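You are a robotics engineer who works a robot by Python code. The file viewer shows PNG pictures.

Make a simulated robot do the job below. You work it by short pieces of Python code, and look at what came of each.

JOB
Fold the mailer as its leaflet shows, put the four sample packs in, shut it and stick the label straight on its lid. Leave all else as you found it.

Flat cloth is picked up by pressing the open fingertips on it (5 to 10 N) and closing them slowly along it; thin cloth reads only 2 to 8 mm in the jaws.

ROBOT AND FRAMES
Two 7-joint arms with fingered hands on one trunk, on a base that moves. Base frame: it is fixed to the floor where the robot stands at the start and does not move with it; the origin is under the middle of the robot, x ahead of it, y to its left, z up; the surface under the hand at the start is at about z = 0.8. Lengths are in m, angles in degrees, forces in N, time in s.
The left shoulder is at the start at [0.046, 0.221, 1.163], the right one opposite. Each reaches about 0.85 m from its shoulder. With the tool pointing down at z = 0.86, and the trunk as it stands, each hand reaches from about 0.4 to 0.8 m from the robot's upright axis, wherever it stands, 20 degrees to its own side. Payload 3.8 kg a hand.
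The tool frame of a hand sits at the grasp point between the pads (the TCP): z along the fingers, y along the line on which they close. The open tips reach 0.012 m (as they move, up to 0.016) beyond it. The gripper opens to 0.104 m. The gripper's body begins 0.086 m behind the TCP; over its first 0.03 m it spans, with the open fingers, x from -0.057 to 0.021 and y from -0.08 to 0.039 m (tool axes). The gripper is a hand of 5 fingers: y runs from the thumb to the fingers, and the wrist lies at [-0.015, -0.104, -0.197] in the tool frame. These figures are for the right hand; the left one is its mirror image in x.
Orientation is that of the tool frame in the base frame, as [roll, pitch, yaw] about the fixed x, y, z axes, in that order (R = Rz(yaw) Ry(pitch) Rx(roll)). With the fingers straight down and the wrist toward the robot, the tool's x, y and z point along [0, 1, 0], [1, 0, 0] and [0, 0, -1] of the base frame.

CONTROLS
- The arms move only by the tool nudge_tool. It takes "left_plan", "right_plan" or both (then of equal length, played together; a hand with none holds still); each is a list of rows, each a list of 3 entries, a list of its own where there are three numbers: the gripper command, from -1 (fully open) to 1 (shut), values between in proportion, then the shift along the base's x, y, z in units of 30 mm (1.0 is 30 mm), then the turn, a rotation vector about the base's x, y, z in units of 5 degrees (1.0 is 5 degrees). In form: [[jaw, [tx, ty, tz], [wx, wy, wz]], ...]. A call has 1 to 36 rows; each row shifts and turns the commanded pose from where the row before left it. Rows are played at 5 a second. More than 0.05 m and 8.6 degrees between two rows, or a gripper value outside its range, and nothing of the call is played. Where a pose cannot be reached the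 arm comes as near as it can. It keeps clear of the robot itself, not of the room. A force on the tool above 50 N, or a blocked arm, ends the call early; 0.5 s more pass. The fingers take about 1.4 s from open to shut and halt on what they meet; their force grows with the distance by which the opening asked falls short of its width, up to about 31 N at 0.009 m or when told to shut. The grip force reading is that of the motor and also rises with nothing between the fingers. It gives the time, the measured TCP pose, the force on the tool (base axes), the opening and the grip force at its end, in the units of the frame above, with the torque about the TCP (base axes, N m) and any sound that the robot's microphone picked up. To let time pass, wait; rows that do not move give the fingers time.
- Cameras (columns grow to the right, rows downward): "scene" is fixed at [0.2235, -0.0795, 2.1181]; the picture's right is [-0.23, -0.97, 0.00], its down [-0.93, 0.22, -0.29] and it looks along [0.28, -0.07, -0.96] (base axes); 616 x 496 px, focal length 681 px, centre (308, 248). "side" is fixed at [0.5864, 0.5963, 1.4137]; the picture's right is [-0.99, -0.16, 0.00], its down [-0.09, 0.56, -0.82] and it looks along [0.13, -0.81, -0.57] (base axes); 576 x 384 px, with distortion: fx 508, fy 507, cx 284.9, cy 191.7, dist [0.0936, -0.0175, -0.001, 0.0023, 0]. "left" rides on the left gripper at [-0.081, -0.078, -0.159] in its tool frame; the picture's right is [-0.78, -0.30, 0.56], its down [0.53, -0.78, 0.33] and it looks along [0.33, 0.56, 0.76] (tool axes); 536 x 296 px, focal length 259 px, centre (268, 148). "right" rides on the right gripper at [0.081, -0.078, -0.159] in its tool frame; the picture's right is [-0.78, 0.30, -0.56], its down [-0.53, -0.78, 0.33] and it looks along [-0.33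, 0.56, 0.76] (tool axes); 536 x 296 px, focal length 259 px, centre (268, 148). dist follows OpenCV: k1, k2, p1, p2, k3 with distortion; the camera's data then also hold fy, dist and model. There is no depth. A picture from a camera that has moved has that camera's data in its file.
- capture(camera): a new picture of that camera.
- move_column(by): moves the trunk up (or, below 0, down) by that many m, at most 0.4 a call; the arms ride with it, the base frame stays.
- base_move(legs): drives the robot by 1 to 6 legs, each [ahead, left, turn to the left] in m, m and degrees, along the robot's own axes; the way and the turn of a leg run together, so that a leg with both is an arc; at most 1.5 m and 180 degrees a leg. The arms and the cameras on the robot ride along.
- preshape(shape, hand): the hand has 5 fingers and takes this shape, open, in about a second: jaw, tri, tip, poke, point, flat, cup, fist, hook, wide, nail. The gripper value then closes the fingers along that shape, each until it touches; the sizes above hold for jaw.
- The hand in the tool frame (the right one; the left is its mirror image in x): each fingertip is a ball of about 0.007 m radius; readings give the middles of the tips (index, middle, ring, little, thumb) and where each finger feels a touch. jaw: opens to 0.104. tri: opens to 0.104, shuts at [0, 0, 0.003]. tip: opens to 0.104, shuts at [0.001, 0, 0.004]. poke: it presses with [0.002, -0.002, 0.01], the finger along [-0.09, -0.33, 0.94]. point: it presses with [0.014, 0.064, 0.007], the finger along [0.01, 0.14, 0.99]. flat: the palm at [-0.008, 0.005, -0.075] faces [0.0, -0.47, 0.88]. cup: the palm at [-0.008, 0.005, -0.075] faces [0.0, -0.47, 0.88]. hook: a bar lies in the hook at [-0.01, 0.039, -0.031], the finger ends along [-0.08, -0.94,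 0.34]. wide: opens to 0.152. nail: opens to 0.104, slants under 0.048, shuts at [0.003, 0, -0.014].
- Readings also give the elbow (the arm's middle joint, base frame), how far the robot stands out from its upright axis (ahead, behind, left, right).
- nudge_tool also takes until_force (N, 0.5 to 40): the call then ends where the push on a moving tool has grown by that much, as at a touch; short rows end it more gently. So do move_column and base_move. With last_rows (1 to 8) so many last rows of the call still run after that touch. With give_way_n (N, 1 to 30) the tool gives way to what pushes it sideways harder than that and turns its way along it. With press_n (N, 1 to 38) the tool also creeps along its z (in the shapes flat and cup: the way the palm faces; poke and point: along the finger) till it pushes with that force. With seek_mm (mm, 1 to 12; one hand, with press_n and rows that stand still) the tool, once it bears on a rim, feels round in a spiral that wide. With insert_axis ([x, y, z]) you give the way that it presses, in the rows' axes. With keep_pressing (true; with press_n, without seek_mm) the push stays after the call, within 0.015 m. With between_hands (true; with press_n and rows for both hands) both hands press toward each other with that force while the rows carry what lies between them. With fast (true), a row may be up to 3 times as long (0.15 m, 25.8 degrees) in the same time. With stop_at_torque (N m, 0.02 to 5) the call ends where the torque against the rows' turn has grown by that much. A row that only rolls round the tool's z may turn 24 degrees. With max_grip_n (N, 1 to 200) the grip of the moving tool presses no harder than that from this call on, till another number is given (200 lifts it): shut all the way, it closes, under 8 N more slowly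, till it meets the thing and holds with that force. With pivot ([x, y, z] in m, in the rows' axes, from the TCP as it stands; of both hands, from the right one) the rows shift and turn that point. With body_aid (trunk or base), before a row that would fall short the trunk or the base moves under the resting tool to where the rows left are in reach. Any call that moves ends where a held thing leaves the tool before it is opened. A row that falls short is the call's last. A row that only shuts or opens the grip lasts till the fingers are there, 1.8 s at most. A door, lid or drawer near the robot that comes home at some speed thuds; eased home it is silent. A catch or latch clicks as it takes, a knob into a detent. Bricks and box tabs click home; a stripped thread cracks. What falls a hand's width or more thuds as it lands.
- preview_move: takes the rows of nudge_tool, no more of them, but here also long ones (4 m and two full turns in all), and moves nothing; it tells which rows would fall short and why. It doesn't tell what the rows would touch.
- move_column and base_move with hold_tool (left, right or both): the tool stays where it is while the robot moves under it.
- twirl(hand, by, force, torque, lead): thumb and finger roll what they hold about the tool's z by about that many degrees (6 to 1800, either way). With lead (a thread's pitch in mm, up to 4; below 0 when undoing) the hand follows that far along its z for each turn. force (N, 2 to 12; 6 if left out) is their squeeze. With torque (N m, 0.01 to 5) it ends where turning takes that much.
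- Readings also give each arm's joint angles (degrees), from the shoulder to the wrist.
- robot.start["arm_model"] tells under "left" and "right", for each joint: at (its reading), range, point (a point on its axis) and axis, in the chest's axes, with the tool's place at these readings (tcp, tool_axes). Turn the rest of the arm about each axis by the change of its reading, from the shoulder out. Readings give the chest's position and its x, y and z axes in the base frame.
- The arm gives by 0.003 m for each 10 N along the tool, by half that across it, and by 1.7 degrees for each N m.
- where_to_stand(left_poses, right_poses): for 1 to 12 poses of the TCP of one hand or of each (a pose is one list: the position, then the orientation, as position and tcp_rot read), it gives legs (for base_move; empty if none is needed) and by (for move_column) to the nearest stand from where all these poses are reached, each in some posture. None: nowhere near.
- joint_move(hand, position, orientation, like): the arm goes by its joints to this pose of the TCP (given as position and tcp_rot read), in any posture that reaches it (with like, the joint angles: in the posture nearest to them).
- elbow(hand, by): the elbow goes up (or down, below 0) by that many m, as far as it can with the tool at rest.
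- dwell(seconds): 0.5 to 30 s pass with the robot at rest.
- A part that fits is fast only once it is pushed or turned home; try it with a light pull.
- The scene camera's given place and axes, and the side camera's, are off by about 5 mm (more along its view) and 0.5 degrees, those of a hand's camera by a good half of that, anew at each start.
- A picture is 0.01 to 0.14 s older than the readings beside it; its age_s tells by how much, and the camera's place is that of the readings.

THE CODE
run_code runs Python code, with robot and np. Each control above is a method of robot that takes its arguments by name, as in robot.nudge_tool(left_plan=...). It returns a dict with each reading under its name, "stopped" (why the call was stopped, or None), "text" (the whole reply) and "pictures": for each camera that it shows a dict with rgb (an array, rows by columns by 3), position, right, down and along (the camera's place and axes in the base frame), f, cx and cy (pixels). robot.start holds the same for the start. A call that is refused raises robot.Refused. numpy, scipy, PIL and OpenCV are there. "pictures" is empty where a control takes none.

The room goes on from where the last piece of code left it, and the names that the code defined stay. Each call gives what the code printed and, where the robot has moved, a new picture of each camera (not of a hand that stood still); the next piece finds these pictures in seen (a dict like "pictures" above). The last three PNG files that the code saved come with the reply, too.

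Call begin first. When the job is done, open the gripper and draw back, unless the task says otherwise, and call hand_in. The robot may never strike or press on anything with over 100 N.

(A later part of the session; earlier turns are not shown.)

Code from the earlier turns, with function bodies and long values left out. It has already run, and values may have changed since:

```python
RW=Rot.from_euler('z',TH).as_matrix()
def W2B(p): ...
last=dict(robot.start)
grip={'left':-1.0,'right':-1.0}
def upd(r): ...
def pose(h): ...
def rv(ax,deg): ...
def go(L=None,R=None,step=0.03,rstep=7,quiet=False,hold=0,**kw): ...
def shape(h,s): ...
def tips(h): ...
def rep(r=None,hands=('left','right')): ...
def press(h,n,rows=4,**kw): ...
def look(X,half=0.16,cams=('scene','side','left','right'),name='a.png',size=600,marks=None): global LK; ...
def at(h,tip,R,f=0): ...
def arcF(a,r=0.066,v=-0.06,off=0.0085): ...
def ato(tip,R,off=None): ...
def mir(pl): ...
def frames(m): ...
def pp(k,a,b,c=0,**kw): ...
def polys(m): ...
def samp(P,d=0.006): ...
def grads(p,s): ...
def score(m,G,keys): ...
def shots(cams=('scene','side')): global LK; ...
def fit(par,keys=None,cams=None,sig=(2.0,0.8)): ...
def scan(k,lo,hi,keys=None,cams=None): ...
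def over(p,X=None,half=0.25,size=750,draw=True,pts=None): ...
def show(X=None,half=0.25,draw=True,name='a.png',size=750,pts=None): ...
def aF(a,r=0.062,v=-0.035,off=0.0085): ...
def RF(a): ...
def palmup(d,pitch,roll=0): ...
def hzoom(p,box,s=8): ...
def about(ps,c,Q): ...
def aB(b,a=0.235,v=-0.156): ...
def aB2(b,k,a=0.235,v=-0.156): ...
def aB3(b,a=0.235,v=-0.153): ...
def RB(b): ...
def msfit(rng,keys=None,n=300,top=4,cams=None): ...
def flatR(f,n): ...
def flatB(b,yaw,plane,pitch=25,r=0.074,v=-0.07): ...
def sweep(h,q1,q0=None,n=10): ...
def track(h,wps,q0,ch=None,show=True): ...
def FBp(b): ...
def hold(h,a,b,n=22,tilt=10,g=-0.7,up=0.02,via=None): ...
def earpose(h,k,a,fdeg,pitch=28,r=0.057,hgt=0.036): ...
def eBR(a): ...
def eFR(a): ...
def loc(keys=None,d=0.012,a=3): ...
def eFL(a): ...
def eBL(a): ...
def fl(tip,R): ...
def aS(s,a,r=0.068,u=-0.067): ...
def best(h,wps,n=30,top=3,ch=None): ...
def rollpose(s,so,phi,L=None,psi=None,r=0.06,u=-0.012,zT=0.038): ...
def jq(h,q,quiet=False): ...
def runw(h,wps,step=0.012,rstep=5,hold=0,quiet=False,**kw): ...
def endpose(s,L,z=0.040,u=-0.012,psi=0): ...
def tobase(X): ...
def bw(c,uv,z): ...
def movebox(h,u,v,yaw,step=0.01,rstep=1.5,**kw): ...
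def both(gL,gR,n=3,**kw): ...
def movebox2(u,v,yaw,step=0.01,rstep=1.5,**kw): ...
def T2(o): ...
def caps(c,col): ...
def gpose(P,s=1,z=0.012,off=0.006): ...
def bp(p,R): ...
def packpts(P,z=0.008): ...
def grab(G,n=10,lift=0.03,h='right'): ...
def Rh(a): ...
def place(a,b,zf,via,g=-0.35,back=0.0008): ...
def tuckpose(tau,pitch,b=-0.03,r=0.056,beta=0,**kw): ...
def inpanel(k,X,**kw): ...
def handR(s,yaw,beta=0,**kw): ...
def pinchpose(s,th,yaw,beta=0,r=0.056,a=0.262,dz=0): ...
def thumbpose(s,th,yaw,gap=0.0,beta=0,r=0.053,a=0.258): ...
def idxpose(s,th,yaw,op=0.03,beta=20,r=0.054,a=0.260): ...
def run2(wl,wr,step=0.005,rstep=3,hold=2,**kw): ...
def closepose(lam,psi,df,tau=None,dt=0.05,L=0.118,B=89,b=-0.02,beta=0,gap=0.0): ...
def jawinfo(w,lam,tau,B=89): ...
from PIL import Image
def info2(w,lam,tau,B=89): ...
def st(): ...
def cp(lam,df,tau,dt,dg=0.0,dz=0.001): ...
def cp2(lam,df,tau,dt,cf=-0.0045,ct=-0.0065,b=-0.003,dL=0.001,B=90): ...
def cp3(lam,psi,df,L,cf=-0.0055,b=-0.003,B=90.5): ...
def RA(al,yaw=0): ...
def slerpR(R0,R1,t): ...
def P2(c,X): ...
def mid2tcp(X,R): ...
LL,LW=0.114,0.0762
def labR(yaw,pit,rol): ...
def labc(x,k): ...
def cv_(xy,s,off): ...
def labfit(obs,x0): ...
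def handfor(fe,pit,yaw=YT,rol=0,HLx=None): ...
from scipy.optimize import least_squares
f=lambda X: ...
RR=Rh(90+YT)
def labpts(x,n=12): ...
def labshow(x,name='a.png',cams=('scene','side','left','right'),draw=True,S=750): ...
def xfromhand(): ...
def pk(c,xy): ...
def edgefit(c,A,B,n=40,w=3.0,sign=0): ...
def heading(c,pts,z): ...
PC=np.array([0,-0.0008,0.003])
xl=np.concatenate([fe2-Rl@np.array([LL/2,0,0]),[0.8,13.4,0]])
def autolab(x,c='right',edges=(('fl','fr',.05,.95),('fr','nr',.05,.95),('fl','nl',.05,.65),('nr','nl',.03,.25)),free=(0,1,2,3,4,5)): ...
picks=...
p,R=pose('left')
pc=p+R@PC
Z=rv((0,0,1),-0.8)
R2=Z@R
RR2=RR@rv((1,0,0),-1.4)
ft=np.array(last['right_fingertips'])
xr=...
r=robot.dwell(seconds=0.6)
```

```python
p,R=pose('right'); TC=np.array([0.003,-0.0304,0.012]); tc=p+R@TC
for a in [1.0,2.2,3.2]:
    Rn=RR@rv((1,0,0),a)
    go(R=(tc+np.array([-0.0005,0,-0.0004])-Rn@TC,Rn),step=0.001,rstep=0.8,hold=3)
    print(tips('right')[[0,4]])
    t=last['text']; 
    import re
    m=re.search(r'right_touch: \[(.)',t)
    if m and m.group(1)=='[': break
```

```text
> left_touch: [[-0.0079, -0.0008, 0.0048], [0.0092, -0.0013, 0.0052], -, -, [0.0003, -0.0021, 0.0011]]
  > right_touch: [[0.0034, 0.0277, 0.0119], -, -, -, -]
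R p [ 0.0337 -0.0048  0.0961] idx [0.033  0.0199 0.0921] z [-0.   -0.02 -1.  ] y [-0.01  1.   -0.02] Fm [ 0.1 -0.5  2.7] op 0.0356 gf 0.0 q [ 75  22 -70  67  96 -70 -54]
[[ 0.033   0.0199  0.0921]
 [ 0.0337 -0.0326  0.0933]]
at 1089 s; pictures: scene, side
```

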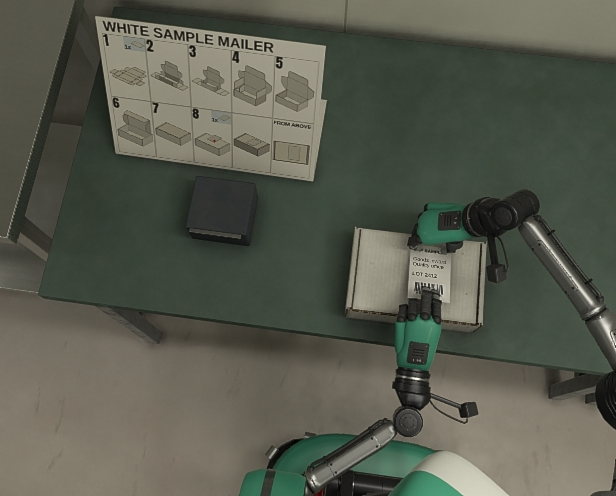

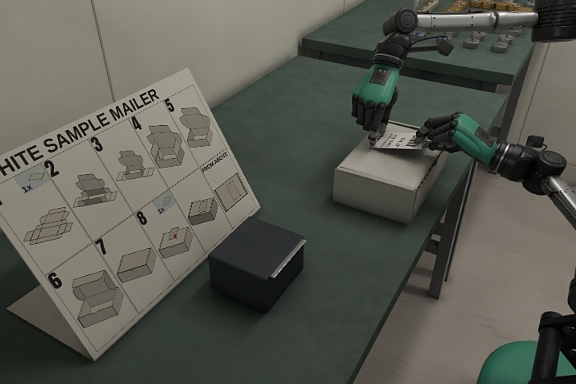

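```python
p,R=pose('right')
r=robot.nudge_tool(right_plan=[[grip['right'],[0,0,0],[0,0,0]]]*6,press_n=5,keep_pressing=True); upd(r); rep(r)
print(r['text'][:200])
shots(('scene','side','left','right'))
xr=autolab(xr,edges=(('fl','fr',.35,.65),('fr','nr',.2,.95),('fl','nl',.12,.6),('nr','nl',.03,.25)))
INF=labshow(xr)
```

```text
> left_touch: [[-0.0081, -0.0015, 0.0048], [0.0092, -0.0007, 0.005], -, -, [0.0002, -0.0019, 0.0015]]
  > right_still pressing with: 5
  > right_touch: [[0.0038, 0.0272, 0.0117], -, -, -, -]
L p [-0.0605 -0.0057  0.1062] idx [-0.0558 -0.0138  0.1078] z [ 0.88 -0.02 -0.48] y [0.48 0.02 0.88] Fm [ 0.   0.1 -0.5] op 0.0003 gf 6.7 q [  1  12 -50 111  90  50 -92]
R p [ 0.0342 -0.0051  0.0958] idx [0.0335 0.0195 0.0919] z [-0.   -0.01 -1.  ] y [-0.01  1.   -0.01] Fm [ 0.7 -0.8  4.8] op 0.0376 gf 0.0 q [ 75  22 -70  67  96 -70 -54]
clock: 1090.3
left_position: [0.4493, -0.3463, 0.9062]
left_tcp_rot: [118.4, 1.5, 68.3]
left_contact_force: [0.5, -0.4, -0.6]
left_mean force: [0.07, 0.08, -0.53]
left_torque: [0.0, -0.03, 0.02]
left_
right [-0.012  -0.0052  0.095   0.6689 13.7691 -0.1042] rms 0.13 [40, 40, 40, 40] far [ 0.0433 -0.0045  0.0814]
at 1090 s; pictures: scene, side, a.png
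```

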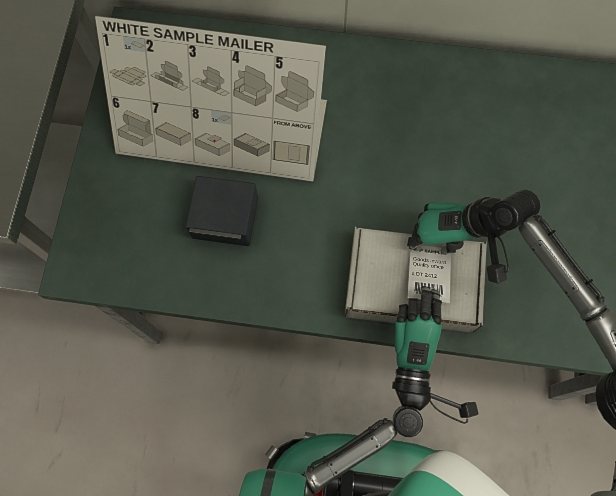

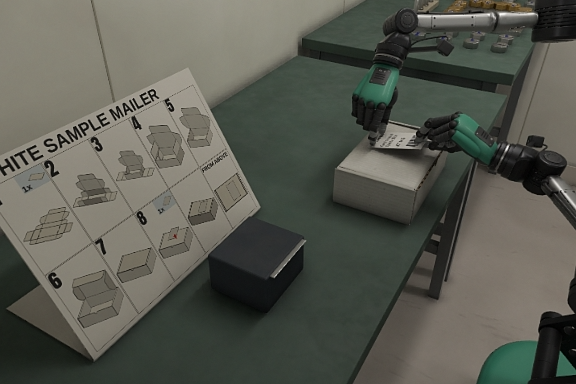

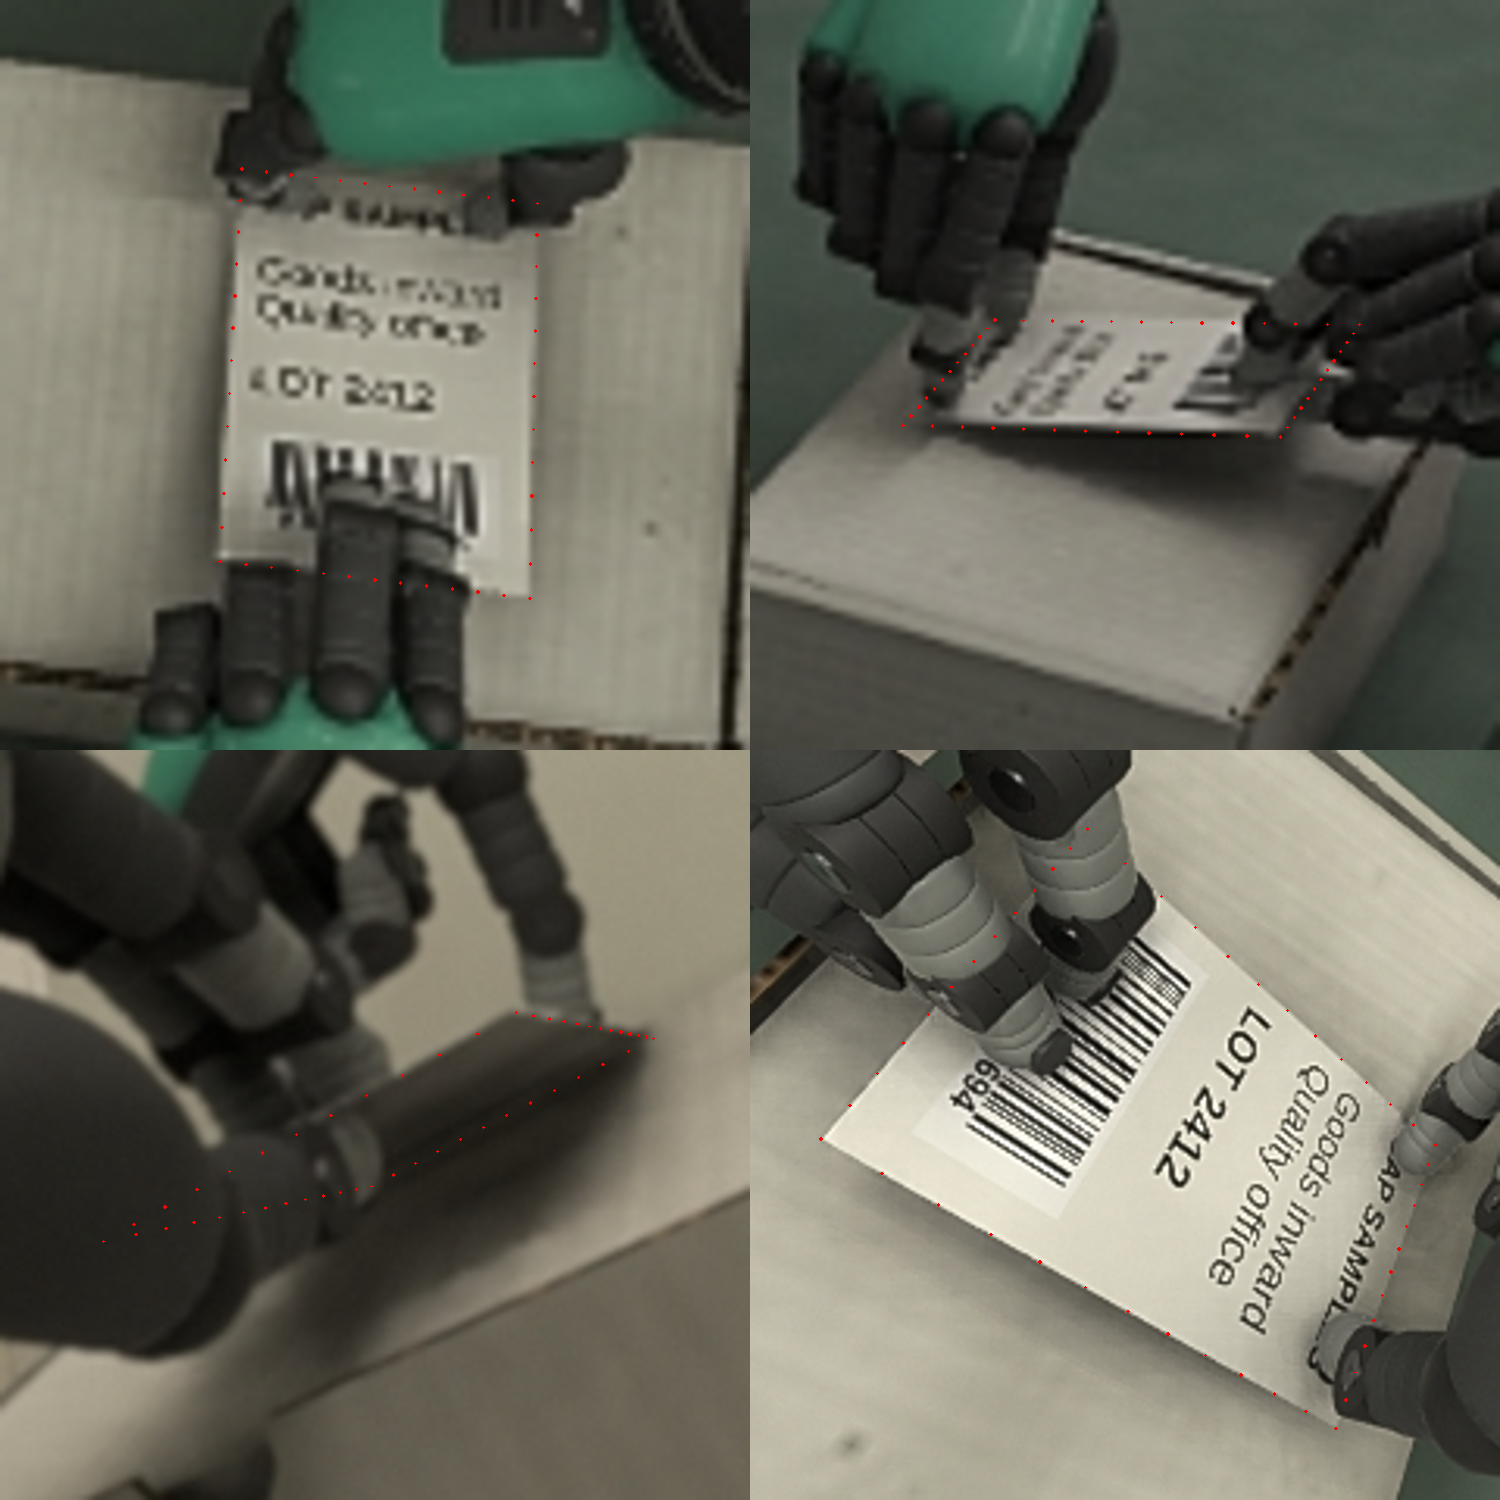

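```python
def tiltpress(a,n=5):
    p,R=pose('right'); axb=RW@R[:,0]
    rows=[[grip['right'],[0,0,0],list(axb*a/5/2)]]*2+[[grip['right'],[0,0,0],[0,0,0]]]*4
    r=robot.nudge_tool(right_plan=rows,press_n=n,keep_pressing=True); upd(r); rep(r,('right',))
    print('torque W',np.round(RW.T@np.array(r['right_torque']),3), np.round(pose('right')[1][:,1],3))
print(np.round(RW,3), W2B(np.array([1,0,0]))-W2B(np.zeros(3)))
tiltpress(-0.9)
```

```text
[[ 0.932  0.362  0.   ]
 [-0.362  0.932 -0.   ]
 [-0.     0.     1.   ]] [ 0.9323 -0.3616  0.    ]
  > left_touch: [[-0.0084, -0.0011, 0.0048], [0.0091, -0.0009, 0.0053], -, -, [-0.0002, -0.0026, 0.0007]]
  > right_still pressing with: 5
  > right_touch: [[0.0033, 0.0286, 0.012], -, -, -, [0.0024, -0.03, 0.012]]
R p [ 0.0339 -0.0031  0.0964] idx [0.0329 0.0225 0.0929] z [-0. -0. -1.] y [-0.01  1.   -0.  ] Fm [ 0.1 -0.7  4.3] op 0.0363 gf 0.0 q [ 75  22 -69  67  97 -70 -55]
torque W [ 0.057 -0.01   0.   ] [-0.012  1.    -0.   ]
at 1092 s; pictures: scene, side
```

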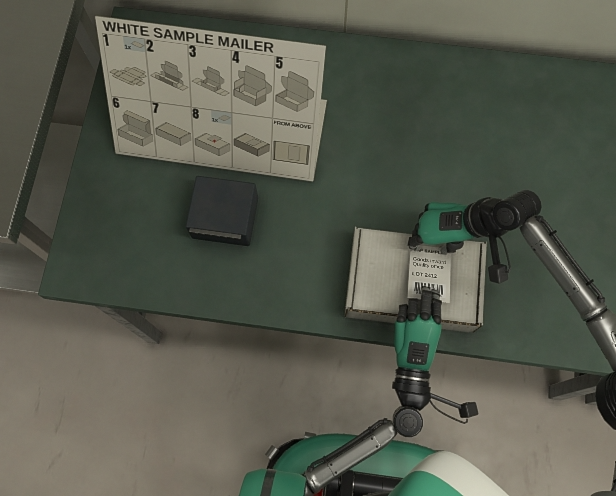

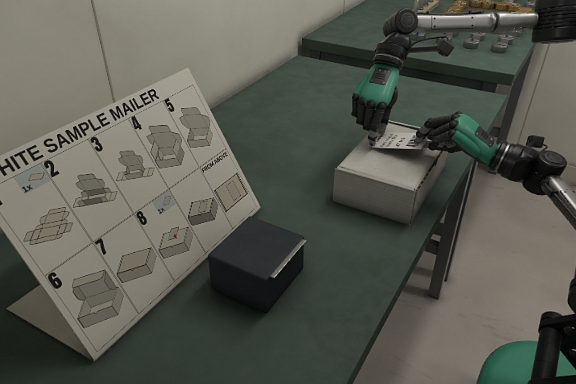

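```python
p,R=pose('left')
runw('left',[(p+np.array([0.001,0,0.002]),R,0.80)],step=0.002,hold=3)
shots(('right',)); xr=autolab(xr,edges=(('fl','fr',.35,.65),('fr','nr',.2,.95),('fl','nl',.12,.6),('nr','nl',.03,.25)))
print(tips('left')[[0,1,4]])
runw('left',[(p+np.array([-0.008,0,0.001]),R,0.80)],step=0.0015,hold=1)
shots(('scene','side','left','right')); xr=autolab(xr,edges=(('fl','fr',.35,.65),('fr','nr',.2,.95),('fl','nl',.12,.6),('nr','nl',.03,.25)))
INF=labshow(xr)
```

```text
> left_touch: [-, -, -, -, [-0.0007, -0.0089, -0.0007]]
  > right_still pressing with: 5
  > right_touch: [[0.0028, 0.0268, 0.0119], -, -, -, [0.0041, -0.0284, 0.012]]
L p [-0.0576 -0.0071  0.1093] idx [-0.0497 -0.0147  0.1153] z [ 0.88 -0.02 -0.48] y [0.48 0.02 0.88] Fm [-0.2  0.1 -0.6] op 0.0114 gf 0.1 q [  1  12 -49 112  90  50 -93]
right [-0.0129 -0.0059  0.0939  0.6224 11.7408 -0.1251] rms 0.1 [40, 40, 40, 40] far [ 0.0429 -0.0053  0.0823]
[[-0.0497 -0.0147  0.1153]
 [-0.049   0.002   0.1158]
 [-0.0625 -0.0072  0.0937]]
  > left_touch: [-, -, -, -, [-0.0003, -0.0064, 0.0021]]
  > right_still pressing with: 5
  > right_touch: [[0.0036, 0.0264, 0.0124], -, -, -, [0.0037, -0.0301, 0.0124]]
L p [-0.0679 -0.0052  0.1073] idx [-0.06   -0.0127  0.1133] z [ 0.88 -0.02 -0.48] y [0.48 0.02 0.88] F [-0.5 -0.6 -1.6] op 0.0098 gf 0.1 q [  0  13 -50 112  89  50 -92]
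right [-0.0134 -0.0059  0.0927  0.4421 10.5477 -0.0336] rms 0.12 [40, 40, 40, 40] far [ 0.0426 -0.0055  0.0822]
at 1095 s; pictures: scene, left, side, a.png
```

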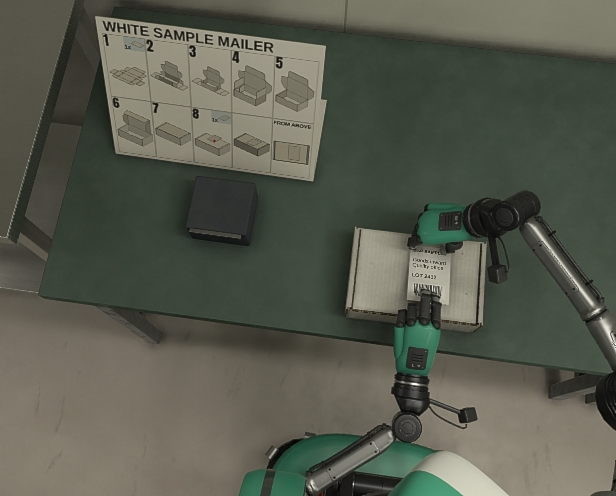

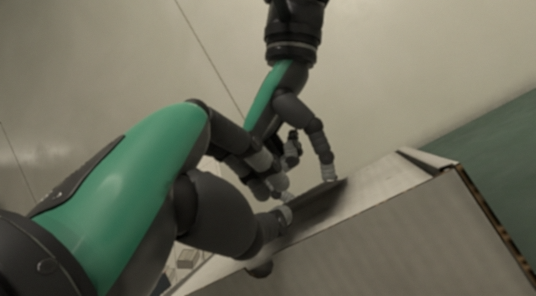

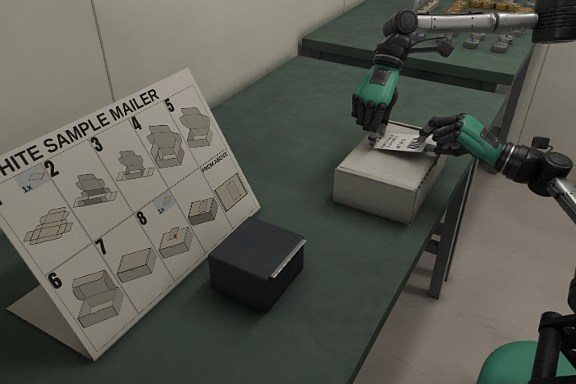

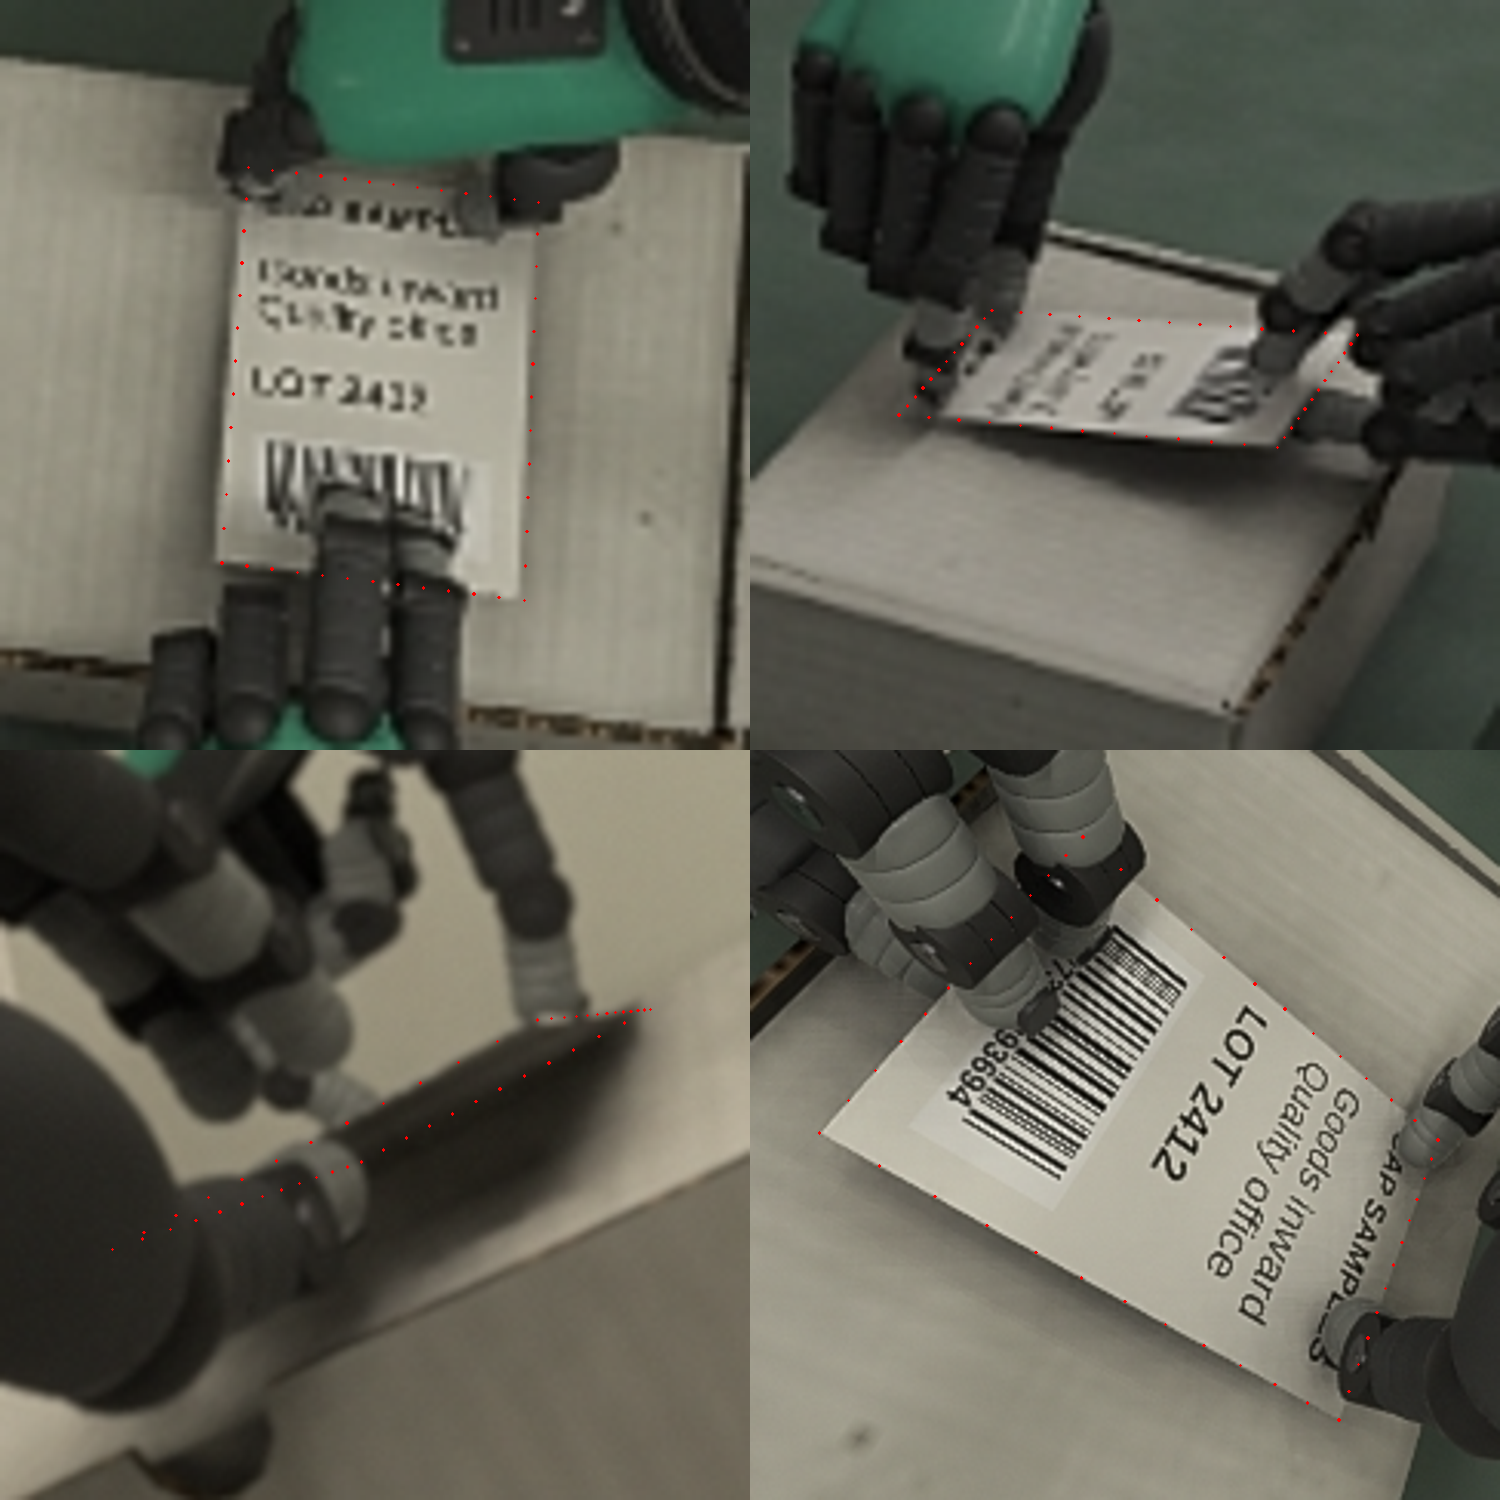

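```python
p,R=pose('left')
runw('left',[(p+np.array([-0.012,0,0.0]),R,0.80)],step=0.001,hold=3)
print('heard' in last['text'], last['heard'] if 'heard' in last['text'] else '')
shots(('scene','side','left','right'))
x0=xr.copy(); x0[4]=-1.5; x0[:3]=np.array([0.0426,-0.0055,0.0818])-labR(*x0[3:])@np.array([LL/2,0,0])
try: xr=autolab(x0,edges=(('fl','fr',.35,.65),('fr','nr',.2,.95),('fl','nl',.12,.6),('nr','nl',.03,.25)),free=(0,1,3))
except Exception as e: print(e); xr=x0
INF=labshow(xr); labshow(xr,'b.png',draw=False)
```

```text
> right_still pressing with: 5
  > right_touch: [[0.0027, 0.0267, 0.0117], -, -, -, [0.0041, -0.0291, 0.0118]]
L p [-0.0827 -0.0049  0.1072] idx [-0.0728 -0.0126  0.116 ] z [ 0.88 -0.02 -0.48] y [0.48 0.02 0.88] Fm [-0.1  0.2 -0.2] op 0.0111 gf 0.1 q [ -2  14 -51 114  88  51 -92]
False 
right [-0.0141 -0.006   0.0803  3.9932 -1.5    -0.0336] rms 0.47 [40, 1, 3, 21] far [ 0.0428 -0.002   0.0818]
at 1099 s; pictures: scene, left, side, a.png, b.png
```

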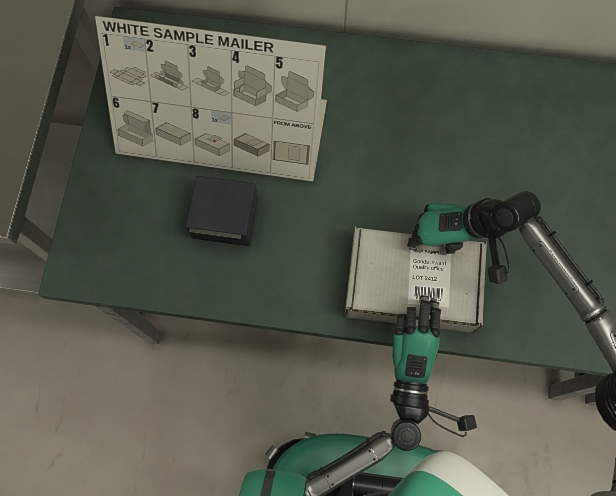

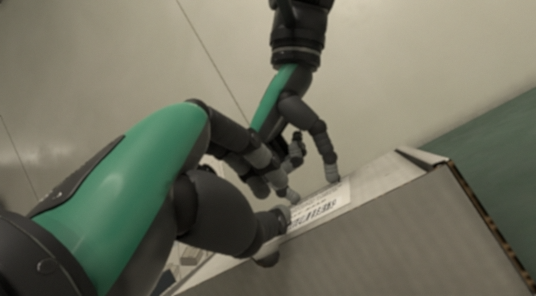

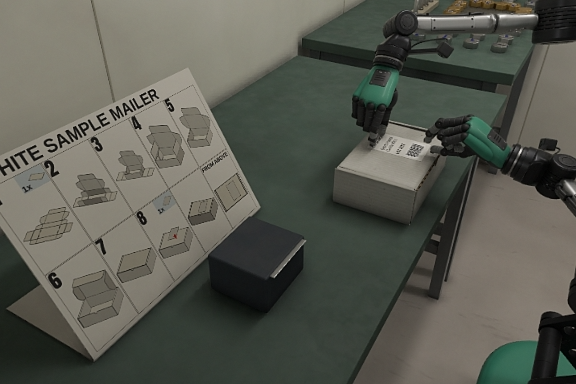

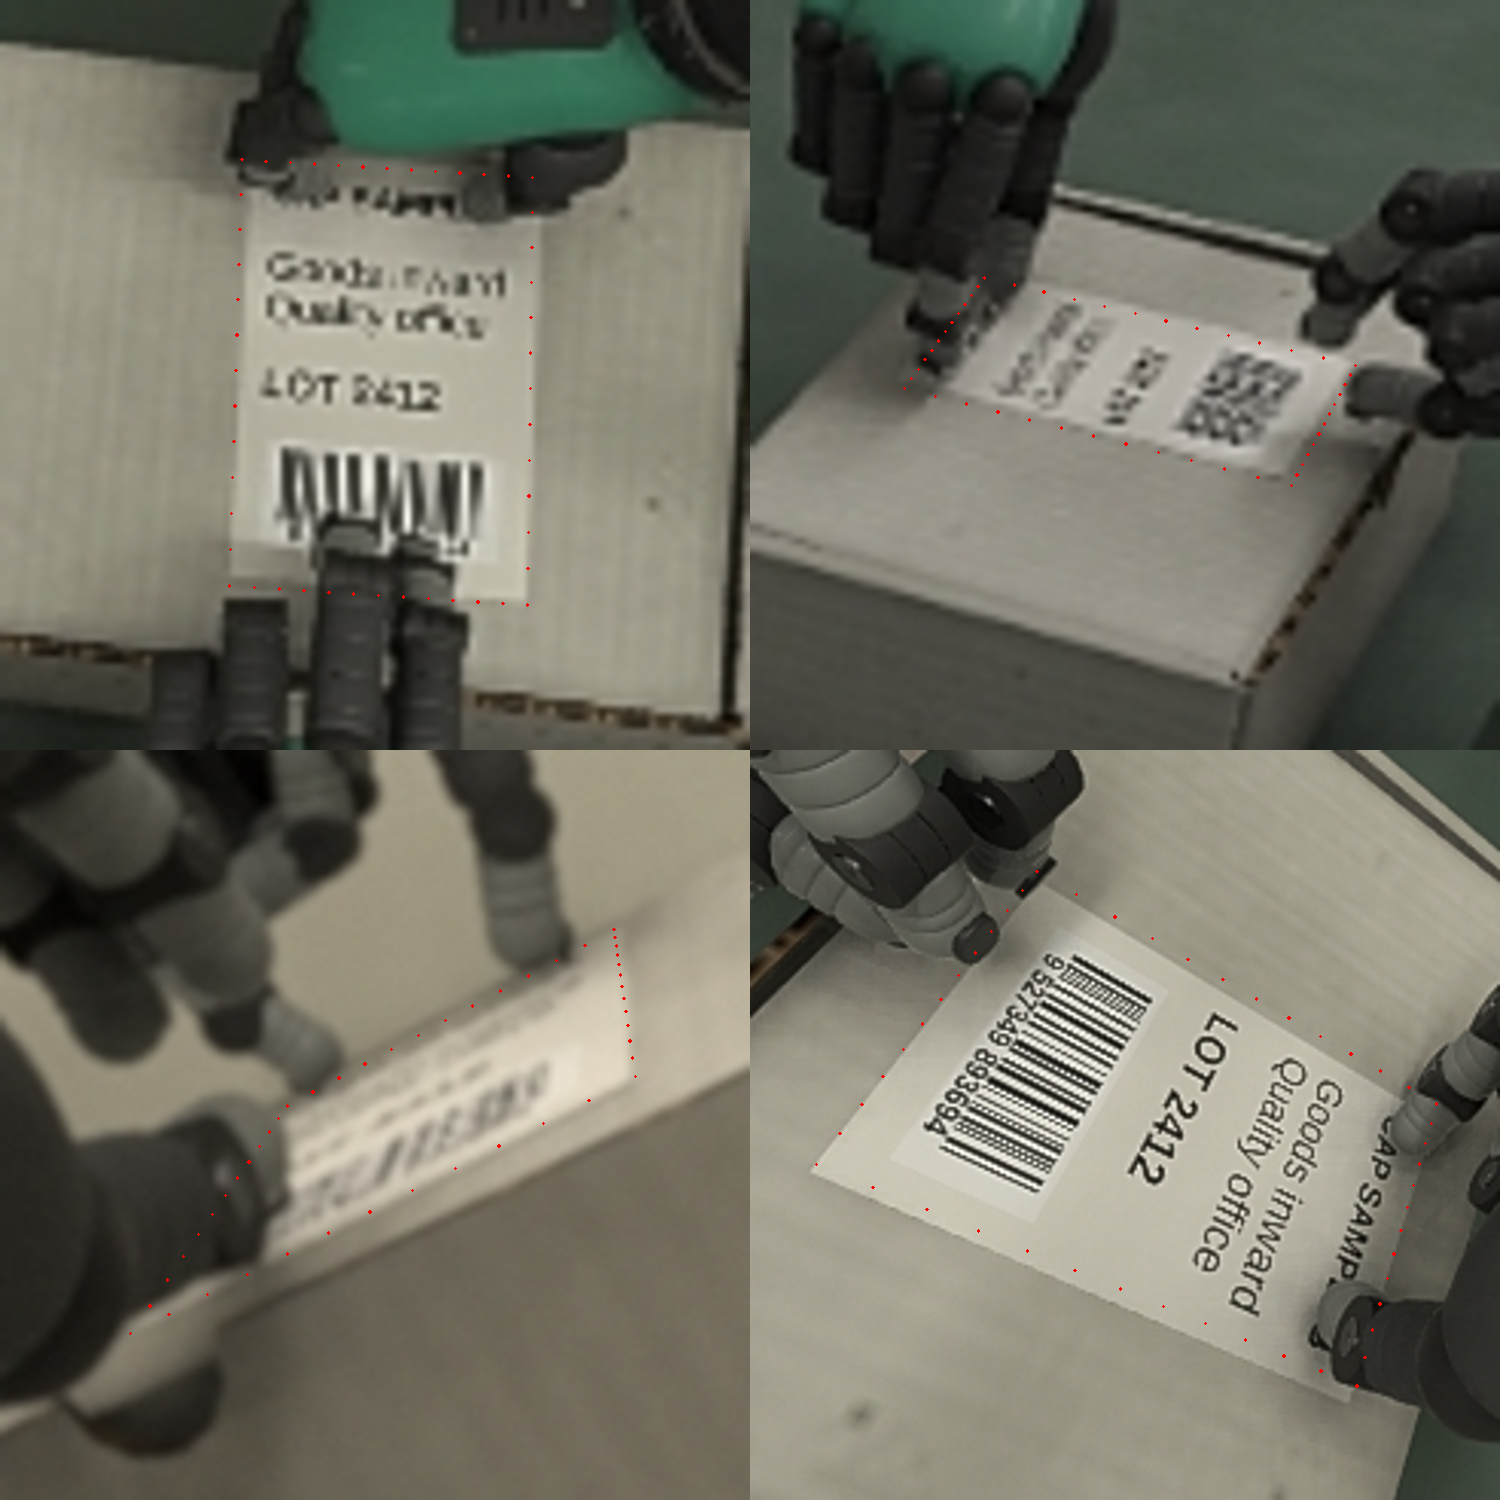

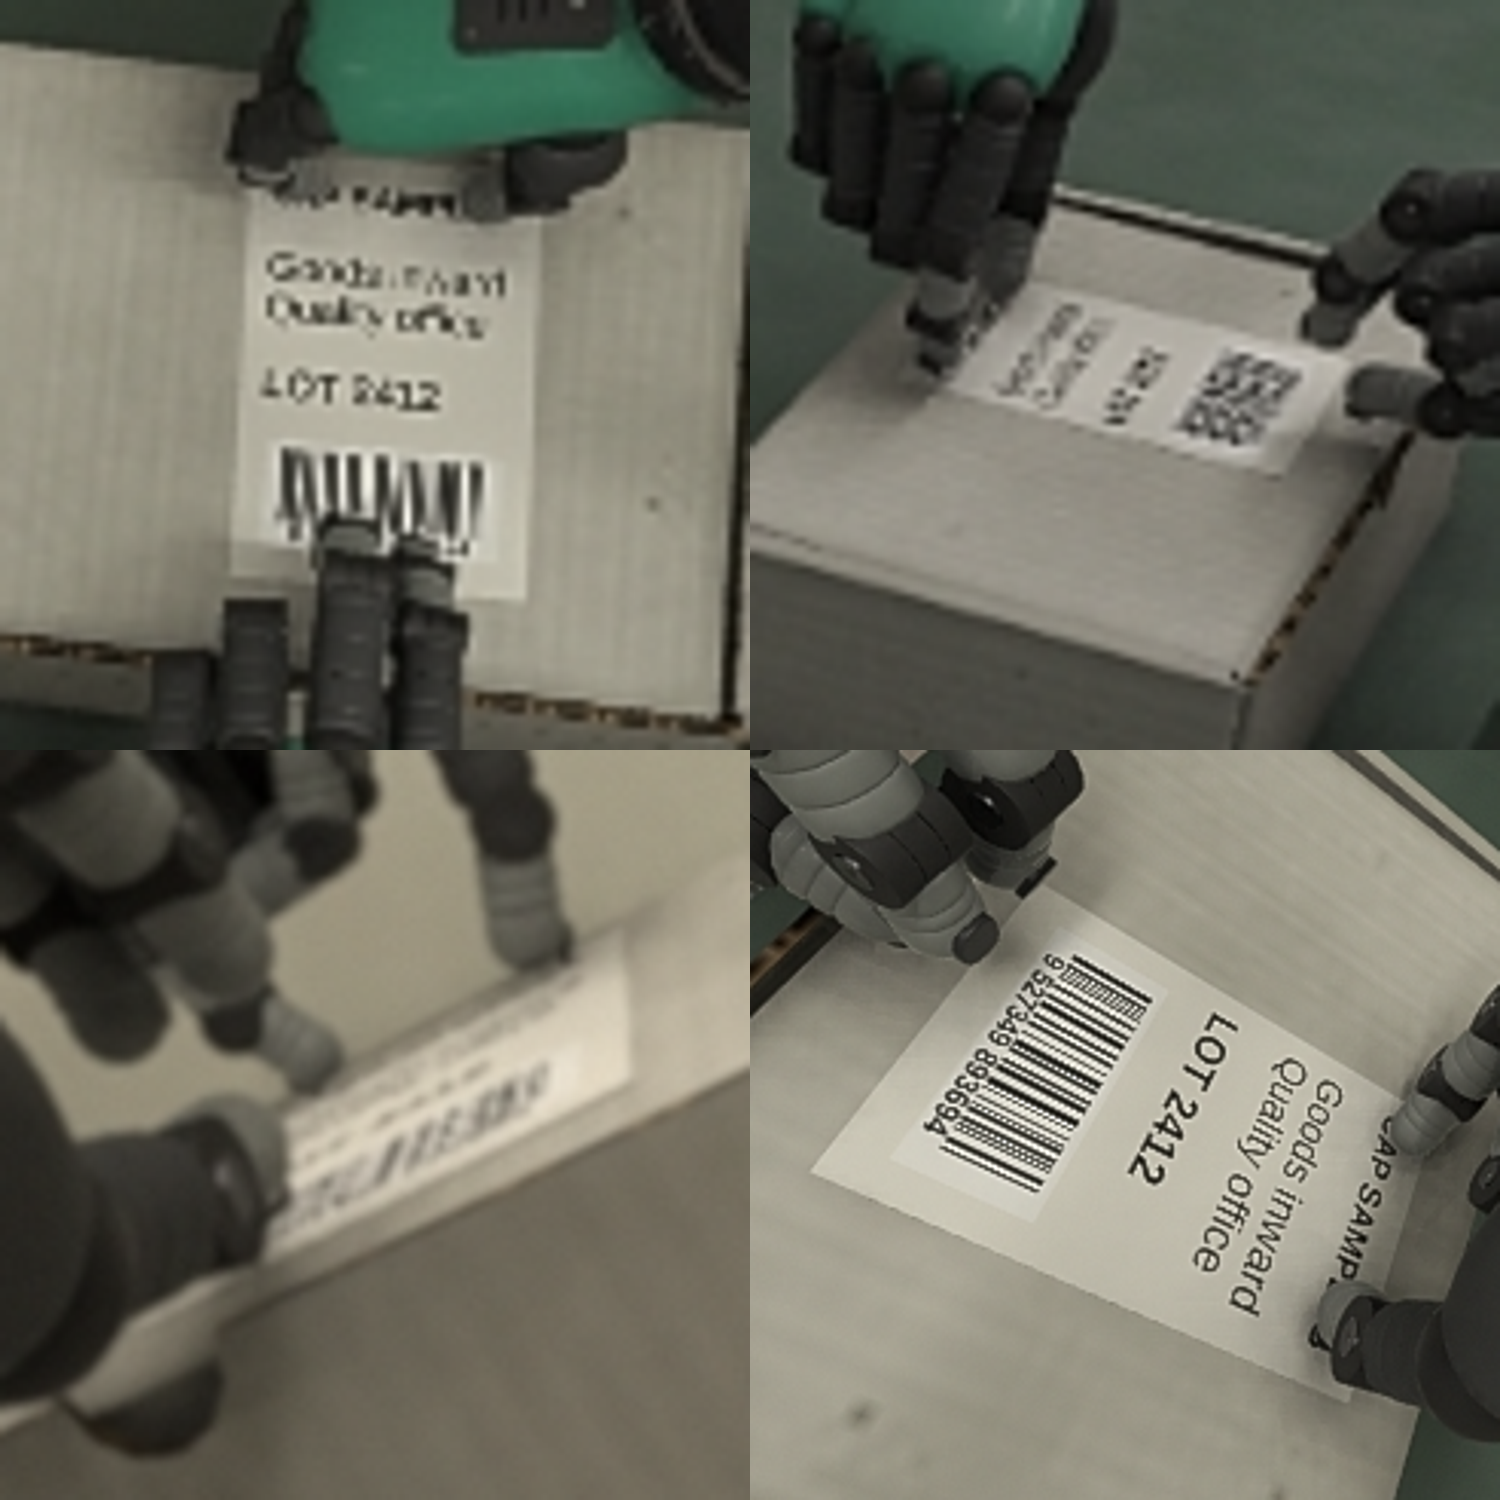

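```python
p,R=pose('left')
runw('left',[(p+np.array([-0.03,0.0,0.015]),R,0.80),(np.array([-0.12,0.12,0.14]),R,0.8),(np.array([-0.08,0.25,0.16]),R,0.8)],step=0.015,hold=0)
p,R=pose('right')
go(R=(p+np.array([0,0,0.012]),R),step=0.003,quiet=True)
go(R=(np.array([0.05,-0.03,0.15]),RR),step=0.012,hold=2)
shots(('scene','side','left','right'))
INF=labshow(x0); labshow(x0,'b.png',draw=False,cams=('scene','right'),S=900)
im=Image.fromarray(LK['right']['rgb']).crop((0,20,330,296)); im.resize((im.width*4,im.height*4),Image.BICUBIC).save('c.png')
```

```text
> right_still pressing with: 5
  > right_touch: [[0.0027, 0.0278, 0.0121], -, -, -, [0.0025, -0.0288, 0.0129]]
L p [-0.0797  0.2511  0.1602] idx [-0.0698  0.2434  0.169 ] z [ 0.88 -0.03 -0.48] y [0.48 0.02 0.88] F [ 0.1 -0.1 -0.3] op 0.0111 gf 0.1 q [-28  62 -10 136 107  48 -65]
STOPPED: stopped in row 2 (right hand): the held thing left the tool; the commanded pose is now the measured one
  > right_touch: [[0.0034, 0.0274, 0.0121], -, -, -, -]
R p [ 0.035  -0.0044  0.0923] idx [0.0344 0.0203 0.0881] z [-0. -0. -1.] y [-0.01  1.   -0.  ] F [-1.1  0.4  2. ] op 0.0348 gf 0.0 q [ 74  22 -69  66  96 -70 -55]
R p [ 0.0491 -0.0303  0.1498] idx [ 0.0483 -0.0044  0.1452] z [-0. -0. -1.] y [-0.01  1.   -0.  ] Fm [ 0.2 -0.1 -0.1] op 0.0366 gf 0.0 q [ 79  23 -66  65  98 -77 -55]
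at 1106 s; pictures: scene, right, left, side, a.png, b.png, c.png
```

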